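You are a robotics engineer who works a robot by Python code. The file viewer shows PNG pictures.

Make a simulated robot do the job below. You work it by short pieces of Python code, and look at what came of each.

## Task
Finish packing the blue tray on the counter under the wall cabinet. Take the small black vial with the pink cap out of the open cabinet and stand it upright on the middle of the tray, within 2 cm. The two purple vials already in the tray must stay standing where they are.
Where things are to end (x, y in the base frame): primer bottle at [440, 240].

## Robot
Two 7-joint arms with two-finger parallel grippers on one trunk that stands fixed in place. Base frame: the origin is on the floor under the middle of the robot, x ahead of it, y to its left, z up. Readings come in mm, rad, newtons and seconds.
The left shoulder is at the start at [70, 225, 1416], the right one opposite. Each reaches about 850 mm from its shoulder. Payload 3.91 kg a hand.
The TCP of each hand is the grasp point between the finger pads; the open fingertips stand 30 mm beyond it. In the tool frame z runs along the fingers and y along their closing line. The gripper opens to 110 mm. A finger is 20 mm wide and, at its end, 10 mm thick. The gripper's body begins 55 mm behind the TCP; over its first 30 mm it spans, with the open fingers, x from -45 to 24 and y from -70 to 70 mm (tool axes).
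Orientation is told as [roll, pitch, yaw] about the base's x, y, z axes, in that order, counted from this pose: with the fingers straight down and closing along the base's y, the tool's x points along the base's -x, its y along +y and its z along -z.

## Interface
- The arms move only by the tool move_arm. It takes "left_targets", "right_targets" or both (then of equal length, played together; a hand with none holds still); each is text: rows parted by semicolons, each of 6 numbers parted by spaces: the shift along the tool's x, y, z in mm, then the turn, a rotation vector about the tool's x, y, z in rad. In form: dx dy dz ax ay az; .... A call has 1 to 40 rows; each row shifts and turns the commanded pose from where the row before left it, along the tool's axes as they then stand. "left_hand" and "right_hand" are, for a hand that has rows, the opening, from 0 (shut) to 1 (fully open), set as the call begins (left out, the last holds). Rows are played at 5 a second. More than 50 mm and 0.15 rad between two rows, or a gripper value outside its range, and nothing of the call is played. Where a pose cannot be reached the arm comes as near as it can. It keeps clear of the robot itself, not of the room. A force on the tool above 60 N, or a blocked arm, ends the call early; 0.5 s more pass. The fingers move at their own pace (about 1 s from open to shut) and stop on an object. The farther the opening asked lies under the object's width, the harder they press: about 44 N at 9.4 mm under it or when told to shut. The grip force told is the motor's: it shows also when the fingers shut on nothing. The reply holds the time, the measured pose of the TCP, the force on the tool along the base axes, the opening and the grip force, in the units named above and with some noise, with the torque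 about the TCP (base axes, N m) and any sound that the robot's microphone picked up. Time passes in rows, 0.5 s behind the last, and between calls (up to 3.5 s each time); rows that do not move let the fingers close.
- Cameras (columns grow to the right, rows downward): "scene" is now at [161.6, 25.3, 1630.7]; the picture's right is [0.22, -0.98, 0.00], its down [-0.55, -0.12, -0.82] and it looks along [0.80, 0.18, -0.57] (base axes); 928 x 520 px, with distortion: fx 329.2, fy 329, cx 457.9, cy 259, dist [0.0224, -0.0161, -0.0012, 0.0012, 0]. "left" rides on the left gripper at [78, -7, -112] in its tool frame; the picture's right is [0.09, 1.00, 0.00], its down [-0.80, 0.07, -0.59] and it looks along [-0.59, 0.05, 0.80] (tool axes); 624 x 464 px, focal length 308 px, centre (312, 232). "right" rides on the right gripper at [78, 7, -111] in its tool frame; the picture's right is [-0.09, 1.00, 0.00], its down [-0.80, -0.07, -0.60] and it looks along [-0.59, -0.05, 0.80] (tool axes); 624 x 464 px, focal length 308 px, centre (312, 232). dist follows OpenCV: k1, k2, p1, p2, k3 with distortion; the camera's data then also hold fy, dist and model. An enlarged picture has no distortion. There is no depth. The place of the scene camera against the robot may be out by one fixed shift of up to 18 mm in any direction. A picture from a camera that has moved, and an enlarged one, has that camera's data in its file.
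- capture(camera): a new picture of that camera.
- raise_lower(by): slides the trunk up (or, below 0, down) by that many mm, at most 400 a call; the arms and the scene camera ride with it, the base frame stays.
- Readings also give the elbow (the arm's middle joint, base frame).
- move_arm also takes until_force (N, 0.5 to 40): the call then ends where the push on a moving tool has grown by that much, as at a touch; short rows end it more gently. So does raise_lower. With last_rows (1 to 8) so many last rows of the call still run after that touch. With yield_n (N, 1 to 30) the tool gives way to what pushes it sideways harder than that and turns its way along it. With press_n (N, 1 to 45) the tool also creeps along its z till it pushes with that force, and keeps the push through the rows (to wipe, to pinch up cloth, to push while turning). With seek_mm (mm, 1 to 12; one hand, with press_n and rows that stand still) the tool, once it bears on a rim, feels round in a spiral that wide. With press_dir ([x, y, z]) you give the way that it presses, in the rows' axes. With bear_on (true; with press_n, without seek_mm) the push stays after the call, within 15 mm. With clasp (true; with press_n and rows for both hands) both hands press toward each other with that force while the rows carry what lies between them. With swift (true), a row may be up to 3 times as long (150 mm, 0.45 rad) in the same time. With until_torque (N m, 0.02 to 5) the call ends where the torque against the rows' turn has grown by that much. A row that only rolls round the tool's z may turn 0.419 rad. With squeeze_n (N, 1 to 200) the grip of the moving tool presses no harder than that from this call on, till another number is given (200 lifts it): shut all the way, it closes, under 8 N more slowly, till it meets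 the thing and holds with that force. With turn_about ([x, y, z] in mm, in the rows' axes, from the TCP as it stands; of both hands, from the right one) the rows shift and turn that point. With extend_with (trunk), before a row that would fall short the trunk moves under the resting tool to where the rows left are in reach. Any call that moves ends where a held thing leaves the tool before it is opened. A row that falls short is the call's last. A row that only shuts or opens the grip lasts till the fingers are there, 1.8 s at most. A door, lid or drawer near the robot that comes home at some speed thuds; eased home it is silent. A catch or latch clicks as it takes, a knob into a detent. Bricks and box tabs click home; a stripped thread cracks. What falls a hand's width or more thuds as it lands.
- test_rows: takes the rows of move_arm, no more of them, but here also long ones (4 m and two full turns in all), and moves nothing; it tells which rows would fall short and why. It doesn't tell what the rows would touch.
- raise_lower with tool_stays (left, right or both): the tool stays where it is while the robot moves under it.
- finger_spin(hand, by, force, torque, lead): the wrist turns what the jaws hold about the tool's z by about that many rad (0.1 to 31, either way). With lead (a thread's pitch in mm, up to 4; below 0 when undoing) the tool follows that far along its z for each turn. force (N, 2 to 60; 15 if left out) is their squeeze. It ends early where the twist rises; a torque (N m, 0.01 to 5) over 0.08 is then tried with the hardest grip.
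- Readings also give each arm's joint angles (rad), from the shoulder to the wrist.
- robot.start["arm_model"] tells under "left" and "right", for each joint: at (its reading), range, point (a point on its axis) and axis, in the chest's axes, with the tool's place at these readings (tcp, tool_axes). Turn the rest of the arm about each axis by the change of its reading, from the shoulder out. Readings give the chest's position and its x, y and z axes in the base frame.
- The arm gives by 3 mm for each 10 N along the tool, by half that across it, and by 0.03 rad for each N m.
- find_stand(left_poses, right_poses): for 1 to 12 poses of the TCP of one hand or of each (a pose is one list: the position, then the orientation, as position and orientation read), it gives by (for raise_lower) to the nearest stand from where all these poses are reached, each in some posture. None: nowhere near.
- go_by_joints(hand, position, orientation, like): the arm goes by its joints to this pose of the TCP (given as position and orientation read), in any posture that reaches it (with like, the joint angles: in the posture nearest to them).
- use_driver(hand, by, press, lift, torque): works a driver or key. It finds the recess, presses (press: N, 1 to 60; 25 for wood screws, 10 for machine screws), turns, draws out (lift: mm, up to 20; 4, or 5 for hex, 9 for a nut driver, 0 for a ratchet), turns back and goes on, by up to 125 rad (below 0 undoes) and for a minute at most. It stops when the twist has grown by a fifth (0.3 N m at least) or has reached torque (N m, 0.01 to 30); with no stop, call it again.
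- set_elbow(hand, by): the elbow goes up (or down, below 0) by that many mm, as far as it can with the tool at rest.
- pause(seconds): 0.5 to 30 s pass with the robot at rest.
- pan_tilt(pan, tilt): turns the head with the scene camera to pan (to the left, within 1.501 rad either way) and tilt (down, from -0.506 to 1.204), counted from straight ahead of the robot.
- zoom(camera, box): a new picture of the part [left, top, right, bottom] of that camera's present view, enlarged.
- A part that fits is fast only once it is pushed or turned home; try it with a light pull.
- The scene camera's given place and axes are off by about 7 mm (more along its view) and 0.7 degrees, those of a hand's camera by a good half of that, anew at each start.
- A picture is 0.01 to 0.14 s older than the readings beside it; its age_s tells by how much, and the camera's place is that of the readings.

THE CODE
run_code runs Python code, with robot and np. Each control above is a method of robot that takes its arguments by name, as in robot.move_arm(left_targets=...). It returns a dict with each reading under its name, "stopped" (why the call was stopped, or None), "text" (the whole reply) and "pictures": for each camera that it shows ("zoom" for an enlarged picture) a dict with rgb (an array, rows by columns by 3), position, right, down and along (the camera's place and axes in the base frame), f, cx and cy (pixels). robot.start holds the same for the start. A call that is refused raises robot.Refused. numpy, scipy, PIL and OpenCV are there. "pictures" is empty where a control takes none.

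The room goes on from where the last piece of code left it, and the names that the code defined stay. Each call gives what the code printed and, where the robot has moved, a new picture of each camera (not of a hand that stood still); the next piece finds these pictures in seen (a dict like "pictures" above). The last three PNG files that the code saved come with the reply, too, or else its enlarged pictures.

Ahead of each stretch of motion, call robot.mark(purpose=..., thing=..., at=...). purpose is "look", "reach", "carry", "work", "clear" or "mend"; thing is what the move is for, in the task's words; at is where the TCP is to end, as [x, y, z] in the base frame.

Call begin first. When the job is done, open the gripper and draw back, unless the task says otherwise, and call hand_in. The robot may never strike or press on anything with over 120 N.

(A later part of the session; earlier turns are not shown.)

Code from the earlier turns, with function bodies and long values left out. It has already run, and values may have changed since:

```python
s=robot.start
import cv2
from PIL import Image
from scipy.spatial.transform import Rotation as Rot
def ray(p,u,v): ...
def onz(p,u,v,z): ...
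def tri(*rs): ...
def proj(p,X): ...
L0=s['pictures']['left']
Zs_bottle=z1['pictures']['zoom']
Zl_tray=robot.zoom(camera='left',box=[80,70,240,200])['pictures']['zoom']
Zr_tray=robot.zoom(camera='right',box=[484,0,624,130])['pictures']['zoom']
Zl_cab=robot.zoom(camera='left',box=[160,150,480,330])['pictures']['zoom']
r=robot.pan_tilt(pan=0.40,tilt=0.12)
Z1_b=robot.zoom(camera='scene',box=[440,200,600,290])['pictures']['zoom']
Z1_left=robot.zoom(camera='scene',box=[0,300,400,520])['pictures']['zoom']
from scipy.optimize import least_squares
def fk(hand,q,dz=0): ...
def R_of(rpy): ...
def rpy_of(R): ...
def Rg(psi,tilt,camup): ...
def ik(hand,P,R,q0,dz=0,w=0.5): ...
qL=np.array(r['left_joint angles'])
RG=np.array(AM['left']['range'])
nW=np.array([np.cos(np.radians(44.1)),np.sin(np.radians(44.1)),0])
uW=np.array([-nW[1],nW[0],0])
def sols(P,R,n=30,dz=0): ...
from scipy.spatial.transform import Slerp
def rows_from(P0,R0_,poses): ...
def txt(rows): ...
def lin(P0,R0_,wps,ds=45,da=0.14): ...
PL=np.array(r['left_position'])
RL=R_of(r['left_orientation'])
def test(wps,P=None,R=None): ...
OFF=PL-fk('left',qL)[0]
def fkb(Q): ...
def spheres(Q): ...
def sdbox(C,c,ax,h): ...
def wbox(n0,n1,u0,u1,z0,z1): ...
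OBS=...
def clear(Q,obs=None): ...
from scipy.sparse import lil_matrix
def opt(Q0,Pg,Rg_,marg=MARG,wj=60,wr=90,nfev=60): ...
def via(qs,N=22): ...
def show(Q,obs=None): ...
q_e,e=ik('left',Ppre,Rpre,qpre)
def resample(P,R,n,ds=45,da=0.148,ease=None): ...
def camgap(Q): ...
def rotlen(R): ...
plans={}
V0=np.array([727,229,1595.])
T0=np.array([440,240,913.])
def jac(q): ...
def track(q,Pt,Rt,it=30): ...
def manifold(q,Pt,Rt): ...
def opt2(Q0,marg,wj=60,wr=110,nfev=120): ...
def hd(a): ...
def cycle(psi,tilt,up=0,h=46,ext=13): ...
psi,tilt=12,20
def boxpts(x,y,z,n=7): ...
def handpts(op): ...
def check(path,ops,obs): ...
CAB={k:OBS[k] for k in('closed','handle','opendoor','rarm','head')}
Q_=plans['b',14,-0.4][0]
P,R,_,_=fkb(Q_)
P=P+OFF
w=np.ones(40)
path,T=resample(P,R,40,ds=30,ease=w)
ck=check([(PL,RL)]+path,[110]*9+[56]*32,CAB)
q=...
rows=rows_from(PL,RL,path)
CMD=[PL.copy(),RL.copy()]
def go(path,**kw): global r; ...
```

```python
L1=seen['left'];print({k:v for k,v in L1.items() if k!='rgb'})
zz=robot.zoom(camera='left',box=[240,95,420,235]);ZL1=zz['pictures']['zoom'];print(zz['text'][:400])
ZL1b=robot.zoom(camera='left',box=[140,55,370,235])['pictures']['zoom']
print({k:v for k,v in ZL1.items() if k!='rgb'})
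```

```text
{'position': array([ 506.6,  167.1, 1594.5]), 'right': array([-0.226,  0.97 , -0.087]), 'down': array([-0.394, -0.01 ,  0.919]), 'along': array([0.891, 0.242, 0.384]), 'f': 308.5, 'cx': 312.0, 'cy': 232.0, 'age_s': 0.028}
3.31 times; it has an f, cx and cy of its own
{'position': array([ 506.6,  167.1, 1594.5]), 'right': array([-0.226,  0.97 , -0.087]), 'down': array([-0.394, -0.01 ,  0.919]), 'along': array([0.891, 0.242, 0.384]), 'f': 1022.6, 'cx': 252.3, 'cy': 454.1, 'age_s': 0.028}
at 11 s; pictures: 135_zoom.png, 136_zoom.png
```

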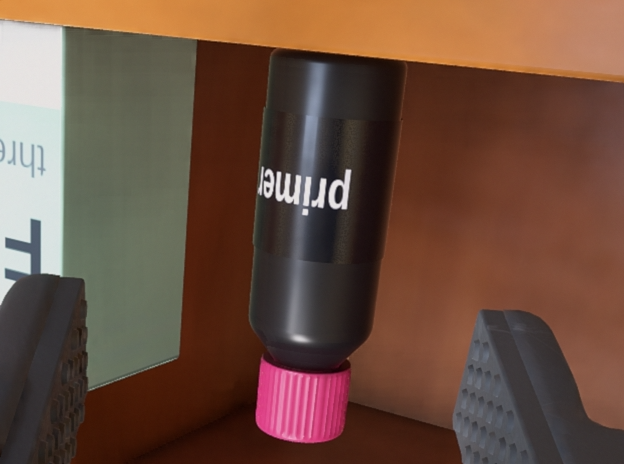

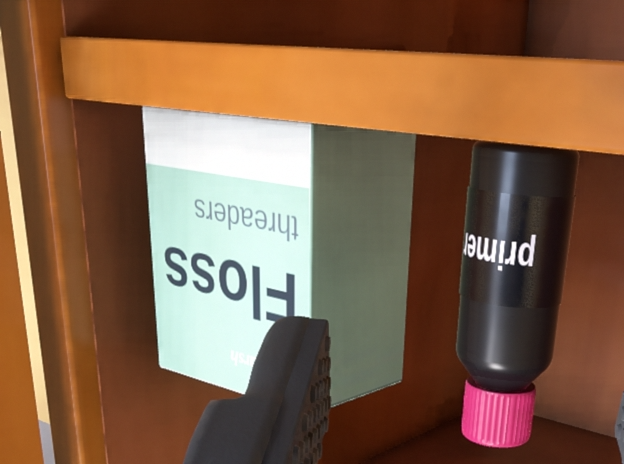

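```python
def az(p,u,v):
    o,d=ray(p,u,v);return np.arctan2(d[1],d[0])
Pm=np.array(r['left_position']);Rm=R_of(r['left_orientation'])
for sg,uv in((-1,(84,278)),(1,(481,310))):
    print(uv,proj(ZL1,Pm+Rm@[10,sg*27.55,30]))
    o,d=ray(ZL1,*uv);o=Rm.T@(o-Pm);d=Rm.T@d;print('  x=10:',o+d*(10-o[0])/d[0],' z=30:',o+d*(30-o[2])/d[2])
obs_=[]
for p,prs in((ZL1,[((269,75),(406,80)),((250,290),(377,295))]),(Z1_b,[((231,240),(319,240)),((230,380),(316,380))]),(Zs_bottle,[((301,110),(398,110)),((316,285),(407,285))])):
    for a,b in prs:
        a1,a2=az(p,*a),az(p,*b);obs_.append((p['position'][:2],(a1+a2)/2,abs(a1-a2)/2));print(obs_[-1])
o2=obs_[0][0];c2=(obs_[0][1]+obs_[1][1])/2;h2=(obs_[0][2]+obs_[1][2])/2
for d2 in(205,215,225,235,245):
    X=o2+d2*np.array([np.cos(c2),np.sin(c2)]);rad=d2*np.sin(h2)
    def zat(p,uv,off):
        o,d=ray(p,*uv);D=np.linalg.norm(X-o[:2])-off;return o[2]+d[2]/np.linalg.norm(d[:2])*D
    print(d2,X,'r',round(rad,2),[round(np.linalg.norm(X-o)*np.sin(h),2) for o,c,h in obs_[2:]],'lat',[round(float((X-o)@[-np.sin(c),np.cos(c)]),1) for o,c,h in obs_[2:]])
    a=np.array([zat(ZL1,(298,443),10),zat(ZL1,(318,263),rad),zat(ZL1,(335,117),rad),zat(ZL1,(340,54),rad)]);b=np.array([zat(Z1_b,(276,141),10),zat(Z1_b,(275,276),rad),zat(Z1_b,(273,366),rad),zat(Z1_b,(273,400),rad)])
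    print('    ',a,a[0]-a[2],b,b[0]-b[2])
print('shelfR',tri(ray(ZL1b,66,98),ray(Z1_b,712,385)),tri(ray(ZL1b,66,98),ray(Zs_bottle,808,302)))
print('floss top FR',tri(ray(ZL1b,160,367),ray(Z1_b,650,123)))
print('floss top BL',tri(ray(ZL1b,402,381),ray(Z1_b,386,122)))
```

```text
(84, 278) [ 69.147 253.757]
  x=10: [ 10.    -24.339  22.586]  z=30: [  6.166 -25.354  30.   ]
(481, 310) [430.764 283.588]
  x=10: [10.    34.044 22.68 ]  z=30: [ 6.217 36.226 30.   ]
(array([506.6, 167.1]), np.float64(0.3104188248152422), np.float64(0.062438139031883944))
(array([506.6, 167.1]), np.float64(0.3104948908111441), np.float64(0.06266854373819618))
(array([163.4,  47.4]), np.float64(0.31252503123864295), np.float64(0.023046248914606465))
(array([163.4,  47.4]), np.float64(0.3128009180969392), np.float64(0.022730519546499045))
(array([161.6,  25.3]), np.float64(0.34344706727990804), np.float64(0.02274571255127769))
(array([161.6,  25.3]), np.float64(0.34354221802892615), np.float64(0.022394647175862398))
205 [701.8   229.726] r 12.82 [np.float64(13.1), np.float64(12.92), np.float64(13.14), np.float64(12.93)] lat [8.0, 7.8, 10.6, 10.5]
     [1672.101 1634.283 1607.988 1597.511] 64.1132199947906 [1675.751 1636.472 1609.86  1599.727] 65.89088142277069
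215 [711.322 232.781] r 13.44 [np.float64(13.33), np.float64(13.15), np.float64(13.36), np.float64(13.16)] lat [7.9, 7.8, 10.3, 10.2]
     [1676.081 1636.224 1608.646 1597.657] 67.43481811515244 [1675.56  1635.63  1608.569 1598.265] 66.99148258831292
225 [720.844 235.836] r 14.07 [np.float64(13.56), np.float64(13.37), np.float64(13.59), np.float64(13.38)] lat [7.9, 7.8, 9.9, 9.9]
     [1680.06  1638.164 1609.304 1597.804] 70.75641623551451 [1675.369 1634.787 1607.277 1596.802] 68.09208886978035
235 [730.366 238.891] r 14.69 [np.float64(13.79), np.float64(13.6), np.float64(13.82), np.float64(13.6)] lat [7.9, 7.7, 9.6, 9.5]
     [1684.04  1640.105 1609.962 1597.951] 74.07801435587658 [1675.179 1633.945 1605.986 1595.34 ] 69.19270001073733
245 [739.888 241.946] r 15.32 [np.float64(14.02), np.float64(13.83), np.float64(14.05), np.float64(13.83)] lat [7.9, 7.7, 9.3, 9.2]
     [1688.019 1642.046 1610.62  1598.098] 77.39961247623842 [1674.988 1633.103 1604.695 1593.878] 70.29331577160383
shelfR (array([ 811.2,  106.1, 1596.1]), [1.9, 1.9]) (array([ 816.4,  105.4, 1595.3]), [2.6, 2.6])
floss top FR (array([ 800.3,  129.4, 1682.5]), [3.5, 3.5])
floss top BL (array([ 781.6,  213.4, 1681.5]), [4.3, 4.3])
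at 11 s; pictures: none, as the robot has not moved
```

```python
ZA=robot.zoom(camera='left',box=[230,165,420,260])['pictures']['zoom']
ZB=robot.zoom(camera='left',box=[70,275,250,385])['pictures']['zoom']
ZC=robot.zoom(camera='left',box=[420,290,600,400])['pictures']['zoom']
```

```text
at 11 s; pictures: 137_zoom.png, 138_zoom.png, 139_zoom.png
```

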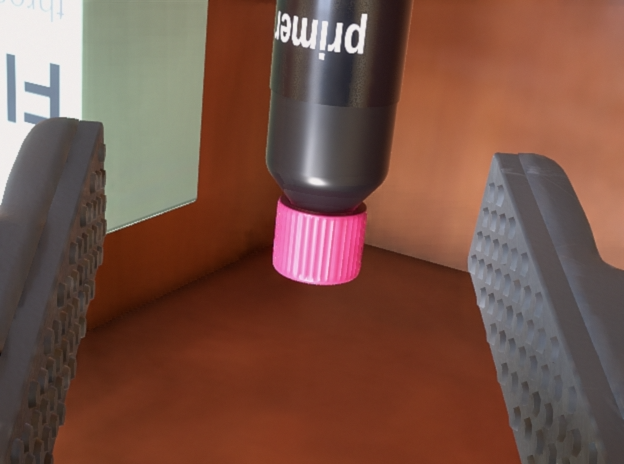

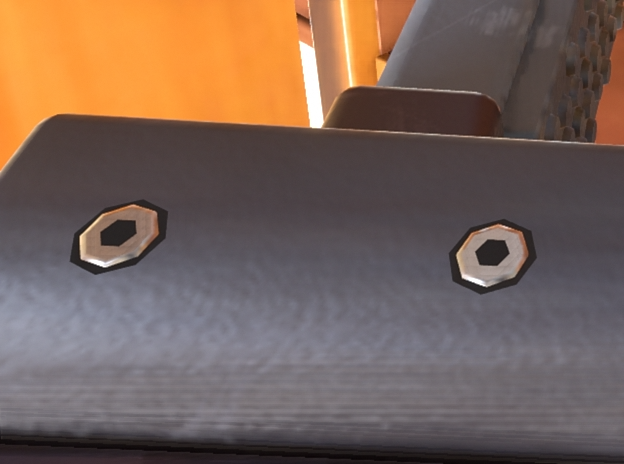

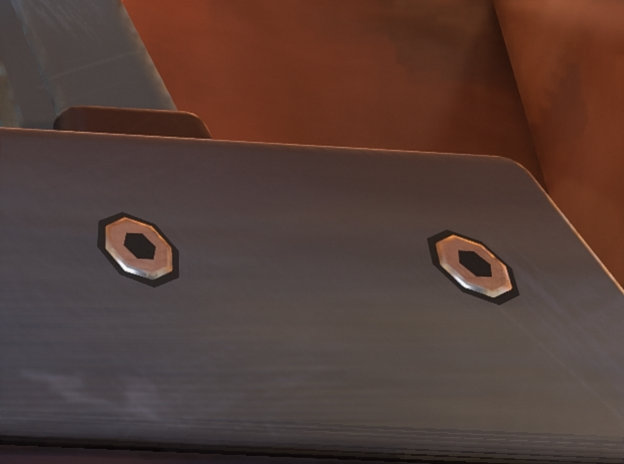

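```python
def nrm(p,u,v): return np.array([(u-p['cx'])/p['f'],(v-p['cy'])/p['f']])
Cn=Rm.T@(L1['position']-Pm);An=Rm.T@np.c_[L1['right'],L1['down'],L1['along']];print(Cn,An.T)
def pj(x,X):
    A=Rot.from_rotvec(x[3:6]).as_matrix()@An;c=A.T@(np.array(X)-Cn-x[:3]);return c[:2]/c[2]
def fcal(x):
    g,hw,zt,sx,sz,s1,s2=x[6:]
    O=[(ZA,(102,122),[hw,-27.55-g,zt]),(ZA,(496,153),[hw,27.55+g,zt]),(ZA,(469,262),[-hw,27.55+g,zt]),
       (Zl_cab,(81,104),[hw,-55.1-g,zt]),(Zl_cab,(540,141),[hw,55.1+g,zt]),(Zl_cab,(91,172),[-hw,-55.1-g,zt]),(Zl_cab,(517,204),[-hw,55.1+g,zt]),
       (ZB,(118,234),[sx,-s2,sz]),(ZB,(492,253),[sx,-s1,sz]),(ZC,(139,246),[sx,s1,sz]),(ZC,(474,264),[sx,s2,sz])]
    e=np.concatenate([(pj(x,X)-nrm(p,*uv))*308/0.5 for p,uv,X in O])
    return np.r_[e,x[:3]/3,x[3:6]/np.radians(0.35),g/1.5,(hw-10)/1,(zt-30)/1,(sx-24)/5]
o=least_squares(fcal,np.r_[np.zeros(6),0,10,30,24,-70,30,50]);XC=o.x;print(XC[:3],np.degrees(XC[3:6]),XC[6:],o.fun)
def fix(p):
    A0=np.c_[p['right'],p['down'],p['along']];Rt=A0@np.linalg.inv(An);A=Rt@Rot.from_rotvec(XC[3:6]).as_matrix()@An
    q=dict(p);q['position']=p['position']+Rt@XC[:3];q['right'],q['down'],q['along']=A.T;return q
F=fix(ZL1)
cs=[];hs=[]
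for a,b in [((269,75),(406,80)),((250,290),(377,295))]:
    a1,a2=az(F,*a),az(F,*b);cs.append((a1+a2)/2);hs.append(abs(a1-a2)/2)
print(cs,hs,F['position'])
for d2 in(205,210,215,220):
    X=F['position'][:2]+d2*np.array([np.cos(np.mean(cs)),np.sin(np.mean(cs))]);rad=d2*np.sin(np.mean(hs))
    print(d2,X,round(rad,2),[round(float(np.linalg.norm(X-o)*np.sin(h)),2) for o,c,h in obs_[2:]],zat(F,(298,443),10),zat(F,(340,54),rad))
print('capR',tri(ray(fix(Zl_tray),203,338),ray(Zr_tray,520,241)))
```

```text
[  79.36    -5.969 -111.543] [[ 0.09   0.996  0.001]
 [-0.801  0.073 -0.594]
 [-0.592  0.052  0.804]]
[-1.444 -4.328  8.346] [0.036 0.092 0.177] [  1.315   9.691  29.073  22.299 -65.372  25.868  47.139] [-0.392  0.175  0.206  0.25   0.311 -0.04   0.492  0.193 -0.074 -0.703
 -0.211  0.412 -0.582 -0.423 -0.169 -0.53   0.223 -0.018  0.222  0.365
 -0.24   0.215 -0.481 -1.443  2.782  0.103  0.262  0.505  0.877 -0.309
 -0.927 -0.34 ]
[np.float64(0.30896994070748335), np.float64(0.30844752227168093)] [np.float64(0.06244539904750679), np.float64(0.06266136265381854)] [ 515.764  164.619 1593.919]
205 [711.073 226.904] 12.82 [13.28, 13.1, 13.31, 13.11] 1671.2253602081569 1596.677988751083
210 [715.837 228.423] 13.13 [13.4, 13.21, 13.43, 13.22] 1673.2075778573915 1596.7452842843286
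215 [720.6   229.942] 13.44 [13.51, 13.33, 13.54, 13.33] 1675.189795506626 1596.8125798175745
220 [725.364 231.461] 13.75 [13.63, 13.44, 13.65, 13.44] 1677.172013155861 1596.8798753508204
capR (array([ 462.4,  200.7, 1000.6]), [2.0, 2.0])
at 11 s; pictures: none, as the robot has not moved
```

```python
def smooth(P0,R0_,wps,n,ds=30,da=0.14,e0=(.5,),e1=(.7,.35)):
    from scipy.interpolate import PchipInterpolator
    Ps=np.array([P0]+[w_[0] for w_ in wps],float);Rs=Rot.from_matrix([R0_]+[w_[1] for w_ in wps])
    t=np.r_[0,np.cumsum(np.linalg.norm(np.diff(Ps,axis=0),axis=1))];u=np.linspace(0,t[-1],200)
    Pd=PchipInterpolator(t,Ps)(u);Rd=Slerp(t,Rs)(u).as_matrix()
    w=np.ones(n);w[:len(e0)]=e0
    if len(e1):w[-len(e1):]=e1
    return resample(Pd,Rd,n,ds,da,w)[0]
V=np.array([719.5,229.5,1596.]);Rgr=Rg(14,20,0);G=V+[0,0,44]-Rgr[:,2]*13
CMD[0]=Pm.copy()
path=smooth(*CMD,[(G-hd(14)*36,Rgr)],4)
print(G,test(path+[(G,Rgr)],*CMD)['text'],check(path+[(G,Rgr)],[56]*5,CAB))
robot.mark(purpose='reach',thing='small black vial with the pink cap',at=[float(x) for x in G])
go(path);
ZL2=robot.zoom(camera='left',box=[230,85,420,255])['pictures']['zoom']
```

```text
[ 707.647  226.545 1644.446] every row is in reach [(30, 'shelf'), (28, 'shelf'), (27, 'shelf'), (27, 'shelf'), (27, 'shelf')]
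stopped None
clock: 11.8
left_position: [672.8, 218.7, 1643.4]
left_orientation: [-0.009, -1.222, 0.253]
left_ft_force: [1.0, 0.1, -0.1]
left_moment: [-0.01, -0.03, 0.01]
left_gripper_width: 55.1
left_gripper_force: 0.0
left_joint angles: [1.419, 0.152, -0.209, 1.454, -0.38, -1.67, 0.641]
left_elbow: [369.4, 265.3, 1390.1]
left joints allow a turn about the tool's z of: [0.349, -3.84]
trunk travel left (down, up): [-911.0, 29.0]
chest position: [6.5, -0.2, 1415.8]
chest axes: [[1.0, 0.0, -0.0042], [0.0, 1.0, 0.0003], [0.0042, -0.0003, 1.0]]
head pan, tilt: [0.4, 0.12]
cmd [ 672.716  217.835 1644.446] [ 0.    -1.222  0.244]
at 12 s; pictures: scene, left, 142_zoom.png
```

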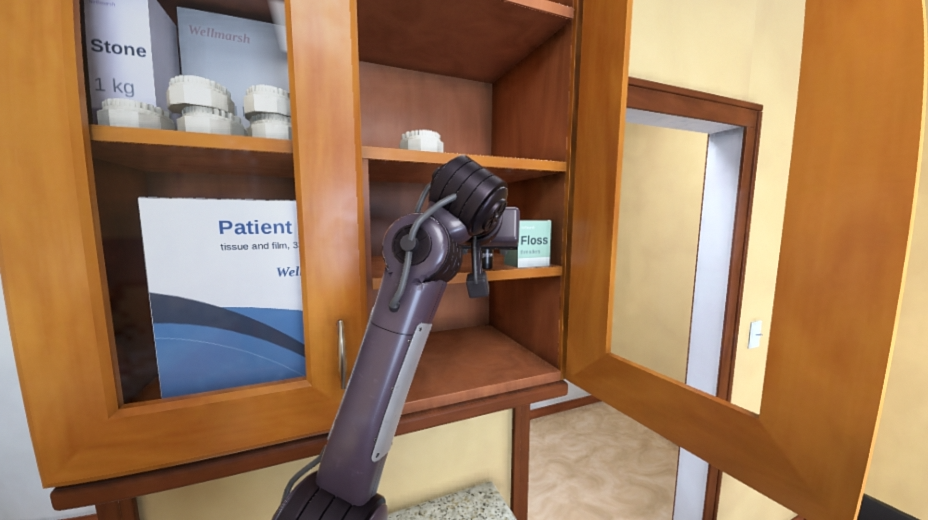

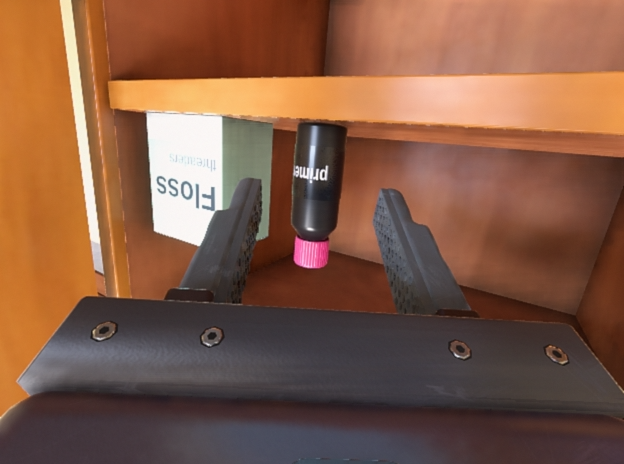

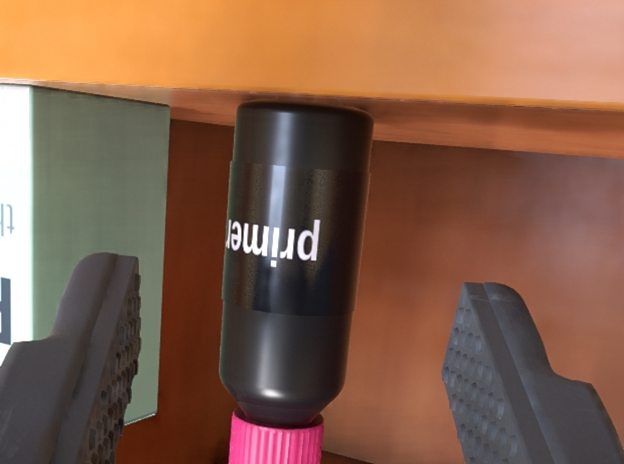

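```python
F2=fix(ZL2);cs2=[];hs2=[]
for a,b in [((235,130),(372,138)),((221,345),(348,352))]:
    a1,a2=az(F2,*a),az(F2,*b);cs2.append((a1+a2)/2);hs2.append(abs(a1-a2)/2)
print(cs2,hs2,F2['position'])
base=np.linalg.norm(F2['position'][:2]-F['position'][:2]);rad=base/(1/np.sin(np.mean(hs))-1/np.sin(np.mean(hs2)));print(base,rad)
for rad in(rad,13.3):
    X=F2['position'][:2]+rad/np.sin(np.mean(hs2))*np.array([np.cos(np.mean(cs2)),np.sin(np.mean(cs2))]);print(X,zat(F2,(304,102),rad),zat(fix(seen['left']),(310,268),10))
print('floss back edge az',np.degrees(az(F2,165,250)),'front',np.degrees(az(F2,30,200)))
```

```text
[np.float64(0.30083387603973477), np.float64(0.30066088033827154)] [np.float64(0.0774652328352513), np.float64(0.07705097237047694)] [ 557.037  178.914 1606.21 ]
43.6786352409546 14.366719855377653
[734.825 234.056] 1596.0760176893455 1680.7014824096402
[721.624 229.962] 1596.828464154078 1674.8565380524963
floss back edge az 8.663401328516064 front -0.034964690747177556
at 12 s; pictures: none, as the robot has not moved
```

```python
from scipy.ndimage import map_coordinates,gaussian_filter1d
def rect(p,X,zs,ls):
    # resample picture on the vertical plane through X facing the camera
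    d=X[:2]-p['position'][:2];d/=np.linalg.norm(d);l=np.array([-d[1],d[0]])
    W=np.zeros((len(zs),len(ls),3));W[...,:2]=X[:2]-ls[None,:,None]*l;W[...,2]=zs[:,None]
    c=(W-p['position'])@np.linalg.inv(np.c_[p['right'],p['down'],p['along']]).T
    u=p['cx']+p['f']*c[...,0]/c[...,2];v=p['cy']+p['f']*c[...,1]/c[...,2]
    return cv2.remap(p['rgb'],u.astype('f4'),v.astype('f4'),cv2.INTER_CUBIC)
ZL2b=robot.zoom(camera='left',box=[230,105,420,280])['pictures']['zoom']
Xv=np.array([722,230.]);zs=np.arange(1685,1588,-0.15);ls=np.arange(-24,24,0.15)
ims=[rect(fix(ZL1),Xv,zs,ls),rect(fix(ZL2b),Xv,zs,ls),rect(Z1_b,Xv+[2,-4],zs,ls)]
Image.fromarray(np.hstack(ims)).save('rect.png')
for im in ims:
    out=[]
    for z0,z1 in((1600,1605),(1638,1648),(1662,1670)):
        pr=im[(zs>z0)&(zs<z1)].astype(float).mean(0);g=np.abs(gaussian_filter1d(pr[:,0] if z0<1660 else pr[:,2],1,order=1))
        lo=(ls<-8)&(ls>-17);hi=(ls>8)&(ls<17)
        a=ls[lo][g[lo].argmax()];b=ls[hi][g[hi].argmax()];out.append((round(b-a,2),round((a+b)/2,2)))
    print(out)
print('door BL',tri(ray(Z1_left,165,407),ray(fix(Zl_cab),367,142)))
Pm=np.array(r['left_position']);Rm=R_of(r['left_orientation']);print(Rm.T@(ZL2b['position']-Pm),Rm.T@(seen['left']['position']-Pm),R_of(s['left_orientation']).T@(L0['position']-s['left_position']))
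```

```text
[(np.float64(26.4), np.float64(-0.3)), (np.float64(26.55), np.float64(-0.38)), (np.float64(18.15), np.float64(0.67))]
[(np.float64(26.4), np.float64(-0.0)), (np.float64(26.4), np.float64(-0.0)), (np.float64(18.9), np.float64(0.6))]
[(np.float64(26.55), np.float64(-2.63)), (np.float64(26.1), np.float64(-2.55)), (np.float64(17.55), np.float64(-0.68))]
door BL (array([ 280.8,  605.2, 1384.6]), [0.1, 0.1])
[  78.095   -6.132 -110.236] [  78.095   -6.132 -110.236] [  77.988   -6.312 -111.772]
at 12 s; pictures: rect.png
```

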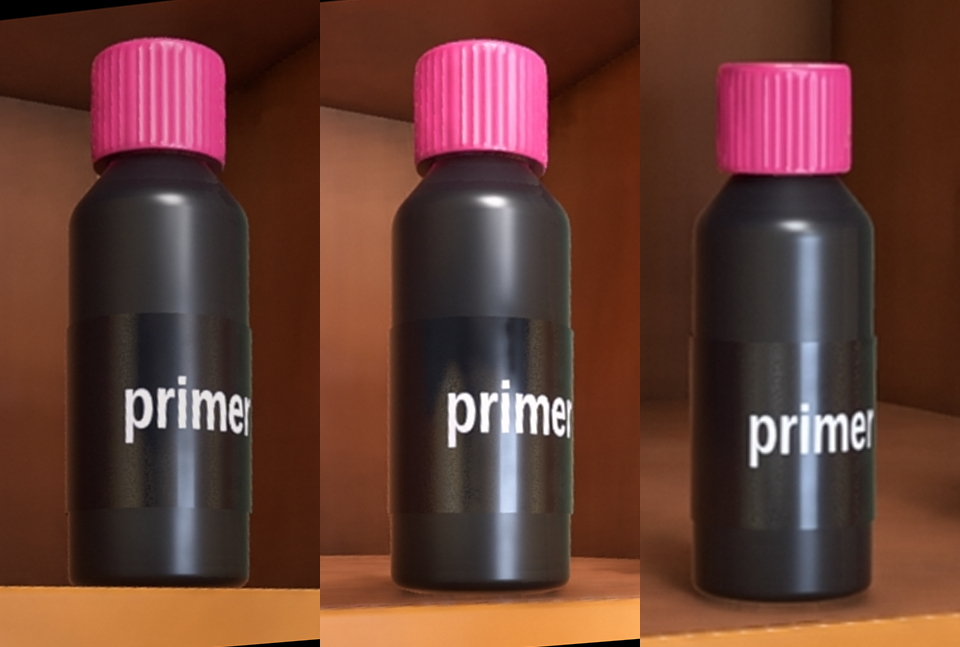

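```python
V=np.array([722,230,1596.5]);G=V+[0,0,43]-Rgr[:,2]*13
dlt=G-Pm
path=smooth(*CMD,[(CMD[0]+dlt,Rgr)],4)
robot.mark(purpose='reach',thing='small black vial with the pink cap',at=[float(x) for x in G])
go(path)
if r['stopped'] is None and np.linalg.norm(r['left_ft_force'])<3:
    go([(CMD[0],Rgr)],left_hand=0.0,squeeze_n=18)
```

```text
stopped None
clock: 13.1
left_position: [708.2, 226.6, 1645.1]
left_orientation: [-0.009, -1.224, 0.253]
left_ft_force: [0.1, 0.0, -1.0]
left_moment: [0.0, -0.04, -0.01]
left_gripper_width: 55.1
left_gripper_force: 0.1
left_joint angles: [1.471, 0.175, -0.25, 1.307, -0.358, -1.56, 0.644]
left_elbow: [363.2, 272.8, 1405.4]
left joints allow a turn about the tool's z of: [5.76, -4.189]
trunk travel left (down, up): [-911.0, 29.0]
chest position: [6.6, -0.1, 1415.8]
chest axes: [[1.0, 0.0, -0.0043], [0.0, 1.0, 0.0003], [0.0043, -0.0003, 1.0]]
head pan, tilt: [0.4, 0.12]
cmd [ 710.063  226.18  1644.993] [-0.    -1.222  0.244]
stopped None
clock: 15.2
left_position: [708.4, 226.1, 1645.4]
left_orientation: [0.002, -1.225, 0.241]
left_ft_force: [0.7, 0.5, 1.6]
left_mean force: [-0.04, 0.04, -0.08]
left_moment: [0.01, -0.08, 0.01]
left_gripper_width: 25.9
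left_gripper_force: 16.5
left_joint angles: [1.473, 0.176, -0.255, 1.306, -0.356, -1.559, 0.642]
left_elbow: [363.2, 272.8, 1405.4]
left joints allow a turn about the tool's z of: [5.76, -4.189]
trunk travel left (down, up): [-911.0, 29.0]
chest position: [6.6, -0.1, 1415.9]
chest axes: [[1.0, 0.0, -0.0043], [0.0, 1.0, 0.0003], [0.0043, -0.0003, 1.0]]
head pan, tilt: [0.4, 0.12]
cmd [ 710.063  226.18  1644.993] [-0.    -1.222  0.244]
at 15 s; pictures: scene, left
```

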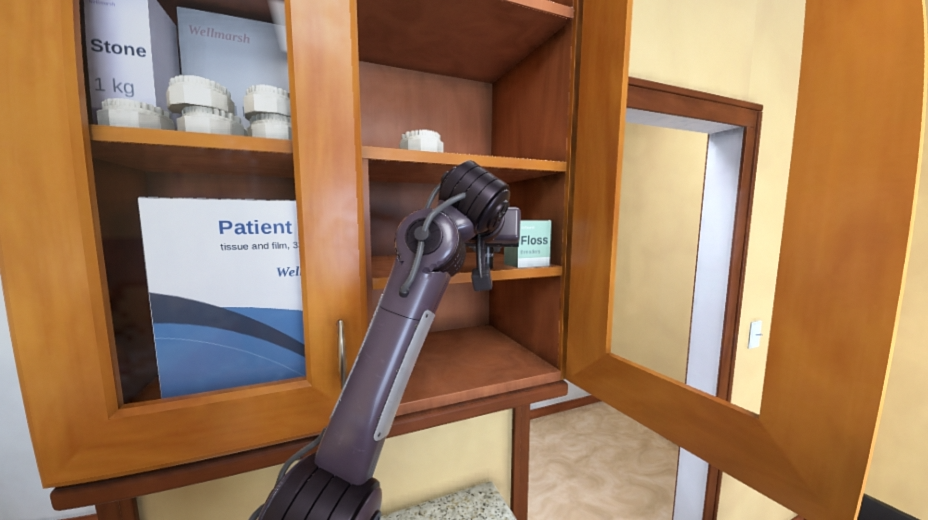

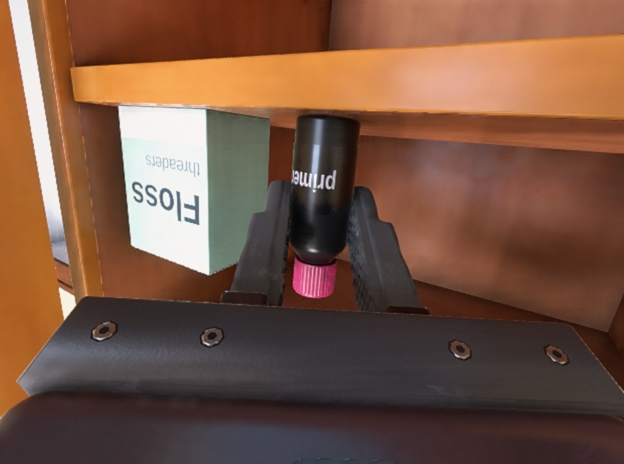

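```python
Lg=seen['left'];ZLg=robot.zoom(camera='left',box=[200,100,460,305])['pictures']['zoom']
Pg=np.array(r['left_position']);Rm=R_of(r['left_orientation']);qg=np.array(r['left_joint angles'])
Vt=Rgr.T@(V-Pg);print('vial base in tool',Vt)
robot.mark(purpose='look',thing='blue tray',at=[float(x) for x in Pg])
r=robot.pan_tilt(pan=0.40,tilt=0.66);print(r['left_position'],r['left_orientation'])
Rp=Rg(30,20,0);T=np.array([440,240,913.]);Pp=T-Rp@Vt;print(Pp)
CMD[0]=Pg.copy()
wps=[(Pg+[0,0,12]-hd(40)*3,Rgr),(Pg+[0,0,15]-hd(42)*45,Rgr),(Pg+[0,0,2]-hd(45)*92,Rgr),(Pg+[0,0,-80]-hd(47)*120,Rg(15,20,0)),(np.array([585,160,1380.]),Rg(21,20,0)),(Pp+[25,0,190],Rg(29,20,0)),(Pp+[0,0,100],Rp)]
path=smooth(*CMD,wps,28,e0=(.25,.4,.55,.7,.8,.9),e1=(.8,.6,.3))
q=qg.copy()
for (p_,r_),c in zip(path,check(path,[26]*40,CAB)):
    q,e=track(q,p_,r_);vb=p_+r_@Vt
    print(p_.round(),q.round(2),c,camgap(q[None]).round(),'vial n,z',round(vb@nW),round(vb[2]))
print(max(np.linalg.norm(x[:3]) for x in rows_from(*CMD,path)))
print(test(path+[(Pp+[0,0,50],Rp),(Pp-[0,0,10],Rp),(Pp-Rp[:,2]*20+[0,0,40],Rp),(Pp-Rp[:,2]*25+[0,0,130],Rg(25,30,0))],*CMD)['text'])
```

```text
vial base in tool [41.115  0.494 30.012]
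[708.0, 225.9, 1645.9] [0.004, -1.225, 0.241]
[428.002 232.502 961.9  ]
[ 708.  225. 1653.] [ 1.5   0.17 -0.26  1.27 -0.35 -1.56  0.64] (35, 'shelf') [96.] vial n,z 677 1604
[ 700.  219. 1659.] [ 1.51  0.15 -0.26  1.28 -0.35 -1.58  0.64] (41, 'shelf') [95.] vial n,z 668 1610
[ 688.  208. 1660.] [ 1.5   0.14 -0.27  1.33 -0.35 -1.63  0.65] (42, 'shelf') [92.] vial n,z 651 1611
[ 672.  193. 1660.] [ 1.49  0.12 -0.28  1.38 -0.35 -1.68  0.66] (43, 'shelf') [90.] vial n,z 629 1611
[ 656.  175. 1656.] [ 1.47  0.1  -0.29  1.45 -0.34 -1.73  0.68] (43, 'shelf') [87.] vial n,z 605 1607
[ 640.  157. 1642.] [ 1.42  0.09 -0.33  1.53 -0.34 -1.78  0.72] (49, 'shelf') [86.] vial n,z 582 1593
[ 634.  146. 1614.] [ 1.35  0.11 -0.37  1.61 -0.33 -1.8   0.76] (51, 'shelf') [87.] vial n,z 569 1565
[ 630.  140. 1584.] [ 1.28  0.14 -0.41  1.69 -0.32 -1.8   0.8 ] (56, 'shelf') [89.] vial n,z 562 1535
[ 624.  138. 1554.] [ 1.2   0.18 -0.45  1.76 -0.31 -1.8   0.85] (64, 'shelf') [92.] vial n,z 557 1505
[ 618.  140. 1523.] [ 1.13  0.23 -0.49  1.83 -0.3  -1.8   0.9 ] (82, 'shelf') [95.] vial n,z 554 1474
[ 612.  143. 1493.] [ 1.07  0.29 -0.53  1.9  -0.3  -1.79  0.96] (90, 'bottom') [98.] vial n,z 552 1444
[ 606.  147. 1463.] [ 1.01  0.35 -0.58  1.95 -0.29 -1.78  1.03] (68, 'bottom') [102.] vial n,z 550 1414
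[ 600.  151. 1433.] [ 0.96  0.43 -0.63  2.   -0.28 -1.77  1.1 ] (56, 'bottom') [106.] vial n,z 549 1384
[ 592.  156. 1403.] [ 0.92  0.5  -0.69  2.05 -0.27 -1.75  1.18] (49, 'bottom') [111.] vial n,z 547 1354
[ 583.  161. 1374.] [ 0.89  0.58 -0.75  2.09 -0.26 -1.74  1.28] (52, 'bottom') [116.] vial n,z 544 1325
[ 571.  168. 1346.] [ 0.87  0.66 -0.82  2.14 -0.26 -1.73  1.37] (56, 'bottom') [121.] vial n,z 541 1297
[ 557.  178. 1321.] [ 0.85  0.75 -0.89  2.19 -0.26 -1.73  1.47] (66, 'bottom') [126.] vial n,z 537 1272
[ 541.  188. 1296.] [ 0.84  0.83 -0.97  2.23 -0.27 -1.72  1.58] (83, 'bottom') [131.] vial n,z 533 1247
[ 525.  199. 1272.] [ 0.86  0.91 -1.06  2.28 -0.29 -1.72  1.7 ] (102, 'bottom') [137.] vial n,z 529 1223
[ 508.  209. 1248.] [ 0.89  0.98 -1.17  2.31 -0.34 -1.72  1.85] (124, 'bottom') [143.] vial n,z 524 1199
[ 491.  219. 1224.] [ 0.94  1.03 -1.29  2.33 -0.42 -1.73  2.03] (147, 'bottom') [148.] vial n,z 518 1175
[ 475.  227. 1199.] [ 0.99  1.05 -1.42  2.33 -0.51 -1.75  2.21] (172, 'bottom') [153.] vial n,z 513 1150
[ 461.  231. 1171.] [ 1.03  1.03 -1.54  2.32 -0.6  -1.78  2.39] (198, 'bottom') [156.] vial n,z 506 1123
[ 450.  233. 1143.] [ 1.04  0.99 -1.65  2.27 -0.67 -1.82  2.54] (222, 'bottom') [158.] vial n,z 499 1094
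[ 441.  233. 1113.] [ 1.06  0.94 -1.74  2.22 -0.72 -1.85  2.68] (247, 'bottom') [159.] vial n,z 492 1064
[ 434.  233. 1089.] [ 1.06  0.9  -1.82  2.16 -0.75 -1.86  2.78] (267, 'bottom') [159.] vial n,z 487 1040
[ 430.  233. 1071.] [ 1.05  0.86 -1.87  2.11 -0.77 -1.87  2.84] (283, 'bottom') [159.] vial n,z 484 1022
[ 428.  233. 1062.] [ 1.05  0.84 -1.89  2.09 -0.77 -1.87  2.87] (291, 'bottom') [159.] vial n,z 483 1013
30.983350499828997
every row is in reach
at 17 s; pictures: scene, 148_zoom.png
```

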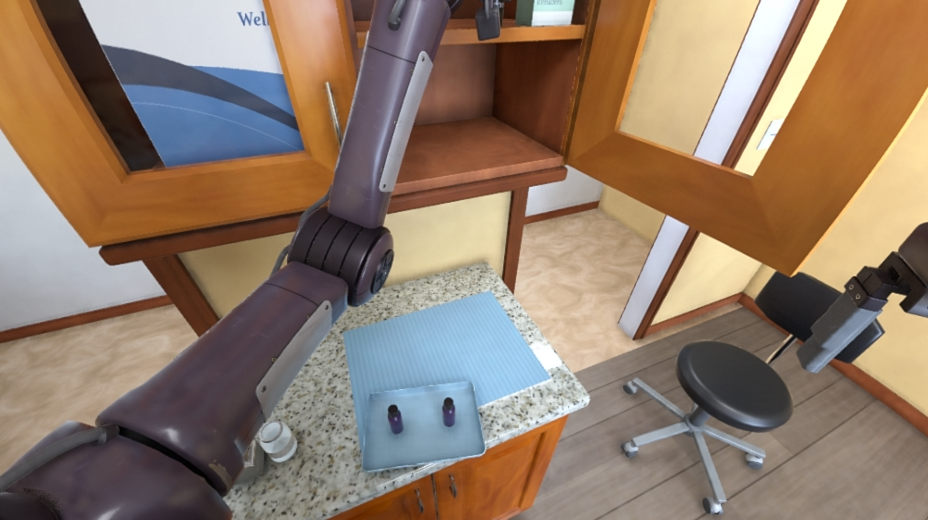

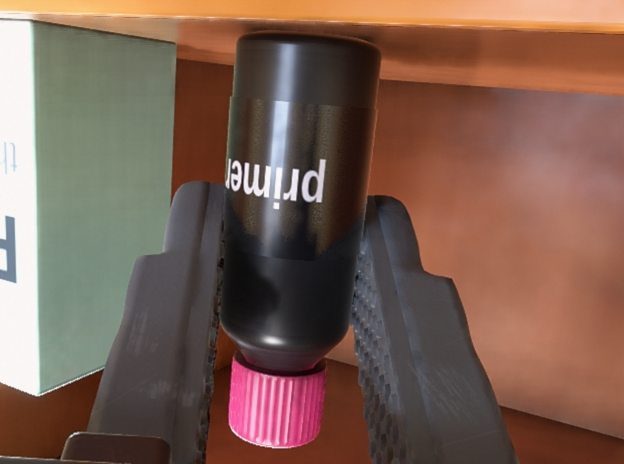

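```python
S2=seen['scene'];Z2_tray=robot.zoom(camera='scene',box=[330,370,520,480])['pictures']['zoom']
alts={}
for ym,xm,pm in((185,570,8),(205,550,4),(220,535,0),(220,535,-8),(200,555,-5)):
    wps=[(Pg+[0,0,12]-hd(40)*3,Rgr),(Pg+[0,0,15]-hd(40)*45,Rgr),(Pg+[0,0,2]-hd(40)*92,Rg(12,20,0)),(Pg+[0,0,-80]-hd(35)*125,Rg((12+pm)/2,20,0)),(np.array([xm,ym,1380.]),Rg(pm,20,0)),(np.array([475,(ym+235)/2,1200.]),Rg(pm+8,20,0)),(Pp+[0,0,100],Rp)]
    pa=smooth(*CMD,wps,28,e0=(.25,.4,.55,.7,.8,.9),e1=(.8,.6,.3));alts[ym,pm]=pa
    q=qg.copy();QQ=[]
    ext_=[(Pp+[0,0,50],Rp),(Pp-[0,0,10],Rp),(Pp-Rp[:,2]*20+[0,0,40],Rp),(Pp-Rp[:,2]*25+[0,0,130],Rg(25,30,0))]
    for p_,r_ in pa+ext_[:2]: q,e=track(q,p_,r_);QQ.append(q)
    QQ=np.array(QQ);print(ym,pm,QQ[-3].round(2),QQ[-1].round(2),'gap',camgap(QQ).min().round(),'marg',np.minimum(QQ-RG[:,0],RG[:,1]-QQ).min(0).round(2),min(check(pa[6:],[26]*40,CAB)),test(pa+ext_,*CMD)['text'][:150])
```

```text
185 8 [ 1.17  0.82 -2.05  2.1  -0.58 -1.85  2.78] [ 1.1   0.55 -2.27  1.74 -0.51 -1.75  3.  ] gap 82.0 marg [1.46 0.47 0.3  0.11 0.79 0.16 0.  ] (43, 'bottom') every row is in reach
205 4 [ 1.45  0.68 -2.47  2.12  0.06 -1.82  2.46] [ 1.2   0.49 -2.51  1.76  0.1  -1.74  2.59] gap 81.0 marg [0.95 0.46 0.   0.07 1.05 0.18 0.41] (43, 'bottom') every row is in reach
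220 0 [-0.16  0.43 -0.88  2.01  1.47 -0.48  0.02] [-0.15  0.38 -0.91  1.61  1.32 -0.4   0.39] gap 81.0 marg [0.99 0.35 1.14 0.04 0.   0.21 2.07] (42, 'bottom') every row is in reach
220 -8 [-0.63 -0.4  -0.21  2.11  0.56 -0.07 -0.37] [-0.52 -0.36 -0.07  1.74  0.49  0.12 -0.16] gap 77.0 marg [0.51 0.   2.3  0.04 0.91 0.22 2.34] (37, 'handle') every row is in reach
200 -5 [-0.17  0.42 -0.88  2.01  1.46 -0.48  0.01] [-0.15  0.37 -0.9   1.61  1.32 -0.39  0.39] gap 79.0 marg [0.98 0.24 1.66 0.06 0.01 0.22 2.34] (44, 'bottom') every row is in reach
at 17 s; pictures: scene, 152_zoom.png
```

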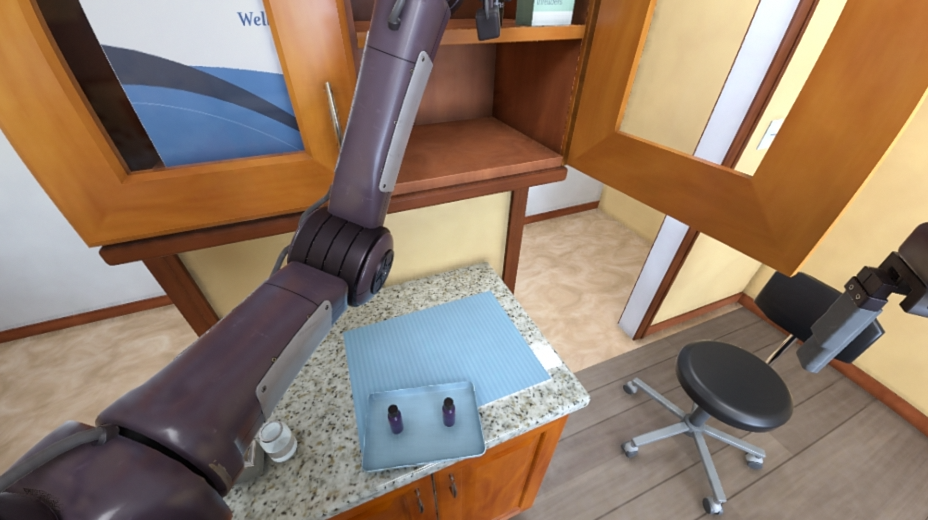

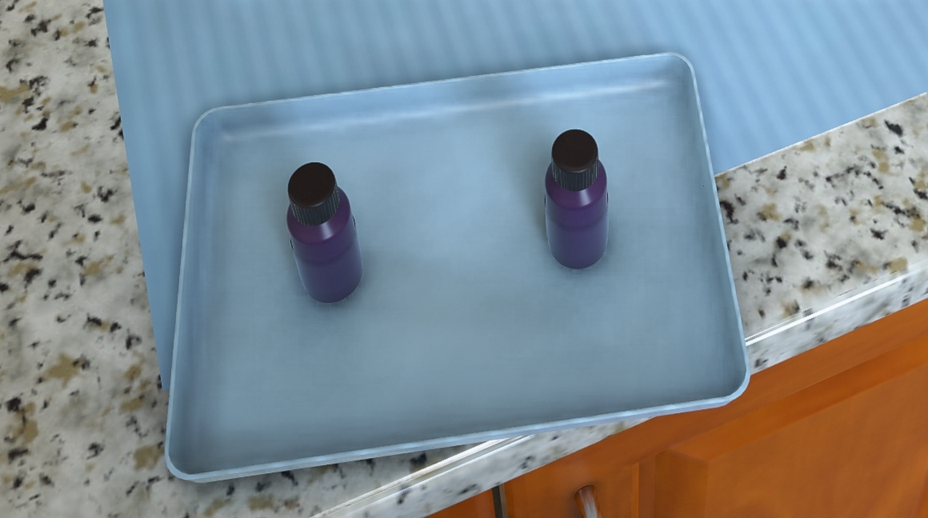

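```python
FL=fix(Zl_tray)
print('capR',tri(ray(Z2_tray,575,150),ray(FL,203,338),ray(Zr_tray,520,241)),'capL',tri(ray(Z2_tray,311,184),ray(FL,345,260)))
for z in(925,932):
    c=np.array([onz(FL,*uv,z) for uv in[(90,231),(269,428),(539,287),(377,54)]]);c2=np.array([onz(Z2_tray,*uv,z) for uv in[(743,392),(686,58),(200,116),(173,472)]])
    print(z,c.mean(0),c2.mean(0))
ext_=[(Pp+[0,0,50],Rp),(Pp-[0,0,10],Rp),(Pp-Rp[:,2]*20+[0,0,40],Rp),(Pp-Rp[:,2]*25+[0,0,130],Rg(25,30,0))]
Mg=manifold(qg,Pg,Rgr)
for ym,xm,pm,x2,y2,p2 in((200,555,0,505,240,0),(205,550,0,505,240,3),(210,545,0,505,245,0),(210,545,-3,505,245,0),(200,555,-3,510,240,-3),(215,540,2,505,250,4)):
    wps=[(Pg+[0,0,12]-hd(40)*3,Rgr),(Pg+[0,0,15]-hd(40)*45,Rgr),(Pg+[0,0,2]-hd(40)*92,Rg(12,20,0)),(Pg+[0,0,-80]-hd(33)*125,Rg((12+pm)/2,20,0)),(np.array([xm,ym,1380.]),Rg(pm,20,0)),(np.array([x2,y2,1230.]),Rg(p2,20,0)),(Pp+[0,0,100],Rp)]
    pa=smooth(*CMD,wps,30,e0=(.25,.4,.55,.7,.8,.9),e1=(.8,.6,.3));alts[ym,pm]=pa;fin=[]
    for d5 in(-0.2,0.2,0):
        q=Mg[np.argmin(abs(Mg[:,4]-qg[4]-d5))].copy();QQ=[]
        for p_,r_ in pa+ext_[:2]: q,e=track(q,p_,r_);QQ.append(q)
        fin.append(QQ[-3][[0,4]].round(2))
    QQ=np.array(QQ);print(ym,pm,fin,'gap',camgap(QQ).min().round(),'marg',np.minimum(QQ-RG[:,0],RG[:,1]-QQ).min(0).round(2),min(check(pa[6:],[26]*40,CAB)),test(pa+ext_,*CMD)['text'][:150])
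```

```text
capR (array([462.8, 197.4, 999.3]), [4.8, 2.5, 4.3]) capL (array([409.1, 289.7, 991.3]), [0.6, 0.6])
925 [436.803 243.271 925.   ] [437.572 242.216 925.   ]
932 [433.937 246.532 932.   ] [434.745 240.203 932.   ]
200 0 [array([-0.2 ,  1.43]), array([-0.51,  0.93]), array([-0.34,  1.23])] gap 80.0 marg [0.81 0.44 1.91 0.11 0.23 0.21 2.34] (44, 'bottom') every row is in reach
205 0 [array([-0.16,  1.47]), array([-0.36,  1.21]), array([-0.16,  1.46])] gap 80.0 marg [0.96 0.44 1.66 0.1  0.   0.21 2.3 ] (44, 'bottom') every row is in reach
210 0 [array([-0.28,  1.32]), array([-0.57,  0.75]), array([-0.43,  1.09])] gap 80.0 marg [0.72 0.43 2.03 0.1  0.37 0.21 2.34] (44, 'bottom') every row is in reach
210 -3 [array([-0.39,  1.17]), array([-0.63,  0.56]), array([-0.51,  0.92])] gap 79.0 marg [0.64 0.26 2.15 0.1  0.55 0.21 2.34] (45, 'bottom') every row is in reach
200 -3 [array([-0.44,  1.07]), array([-0.63,  0.56]), array([-0.56,  0.79])] gap 79.0 marg [0.59 0.22 2.22 0.13 0.68 0.21 2.34] (44, 'bottom') every row is in reach
215 2 [array([-0.16,  1.47]), array([-0.37,  1.19]), array([-0.17,  1.46])] gap 80.0 marg [0.94 0.46 1.67 0.09 0.01 0.21 2.27] (44, 'bottom') every row is in reach
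at 17 s; pictures: scene
```

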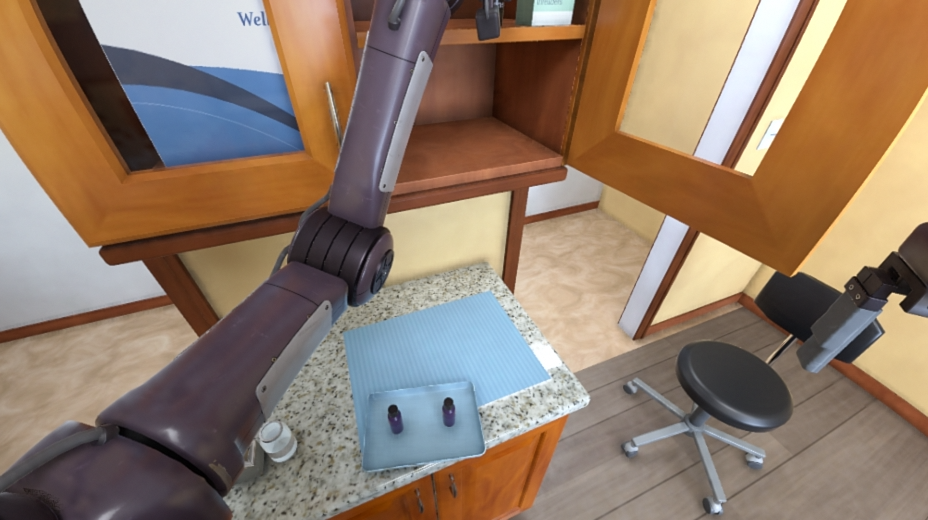

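```python
path=alts[210,0]
for p_,r_ in path[:8]:
    vb=p_+r_@Vt;print(round(vb@nW),round(vb@uW),round(vb[2]),end=' | ')
robot.mark(purpose='carry',thing='small black vial with the pink cap',at=[float(x) for x in Pp])
go(path);
```

```text
678 -337 1603 | 670 -337 1610 | 654 -336 1611 | 635 -334 1611 | 612 -334 1609 | 589 -332 1600 | 573 -325 1578 | 564 -321 1551 | stopped stopped in row 7 (left hand): the held thing left the tool; the commanded pose is now the measured one
clock: 18.4
left_position: [627.1, 166.1, 1629.8]
left_orientation: [0.006, -1.225, 0.176]
left_ft_force: [0.1, -0.2, 0.9]
left_moment: [0.0, -0.01, -0.02]
left_gripper_width: 15.8
left_gripper_force: 0.1
left_joint angles: [1.335, 0.066, -0.227, 1.649, -0.358, -1.794, 0.63]
left_elbow: [365.3, 240.7, 1364.3]
left joints allow a turn about the tool's z of: [0.0, -3.491]
trunk travel left (down, up): [-911.0, 29.0]
chest position: [6.3, -0.4, 1415.8]
chest axes: [[1.0, 0.0, -0.0041], [0.0, 1.0, 0.0005], [0.0041, -0.0005, 1.0]]
head pan, tilt: [0.4, 0.658]
heard: thud, thud
stopped in row 7 (left hand): the held thing left the tool; the commanded pose is now the measured one
cmd [ 428.002  232.502 1061.9  ] [ 0.    -1.222  0.524]
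at 19 s; pictures: scene, left
```

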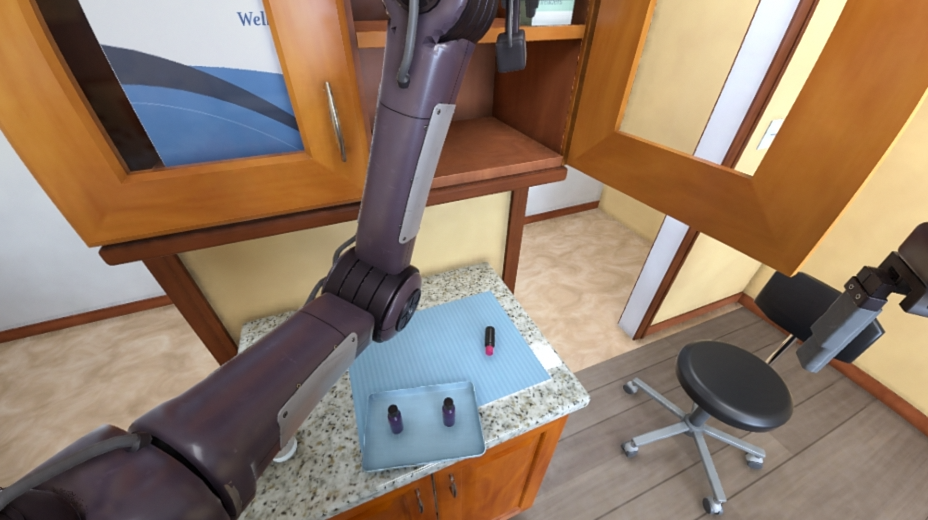

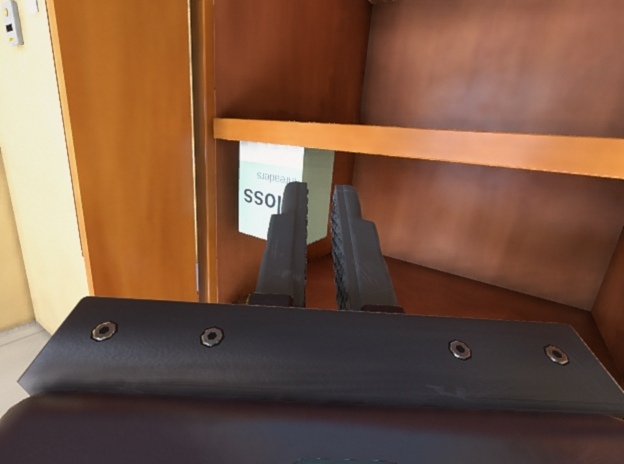

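```python
CMD=[np.array(r['left_position']),R_of(r['left_orientation'])];q_now=np.array(r['left_joint angles'])
S3=seen['scene'];L3=seen['left']
Z3_all=robot.zoom(camera='scene',box=[330,270,620,480])['pictures']['zoom']
Z3_v=robot.zoom(camera='scene',box=[430,300,560,385])['pictures']['zoom']
Z3_r=robot.zoom(camera='right',box=[380,30,624,270])['pictures']['zoom']
```

```text
at 19 s; pictures: 168_zoom.png, 169_zoom.png, 170_zoom.png
```

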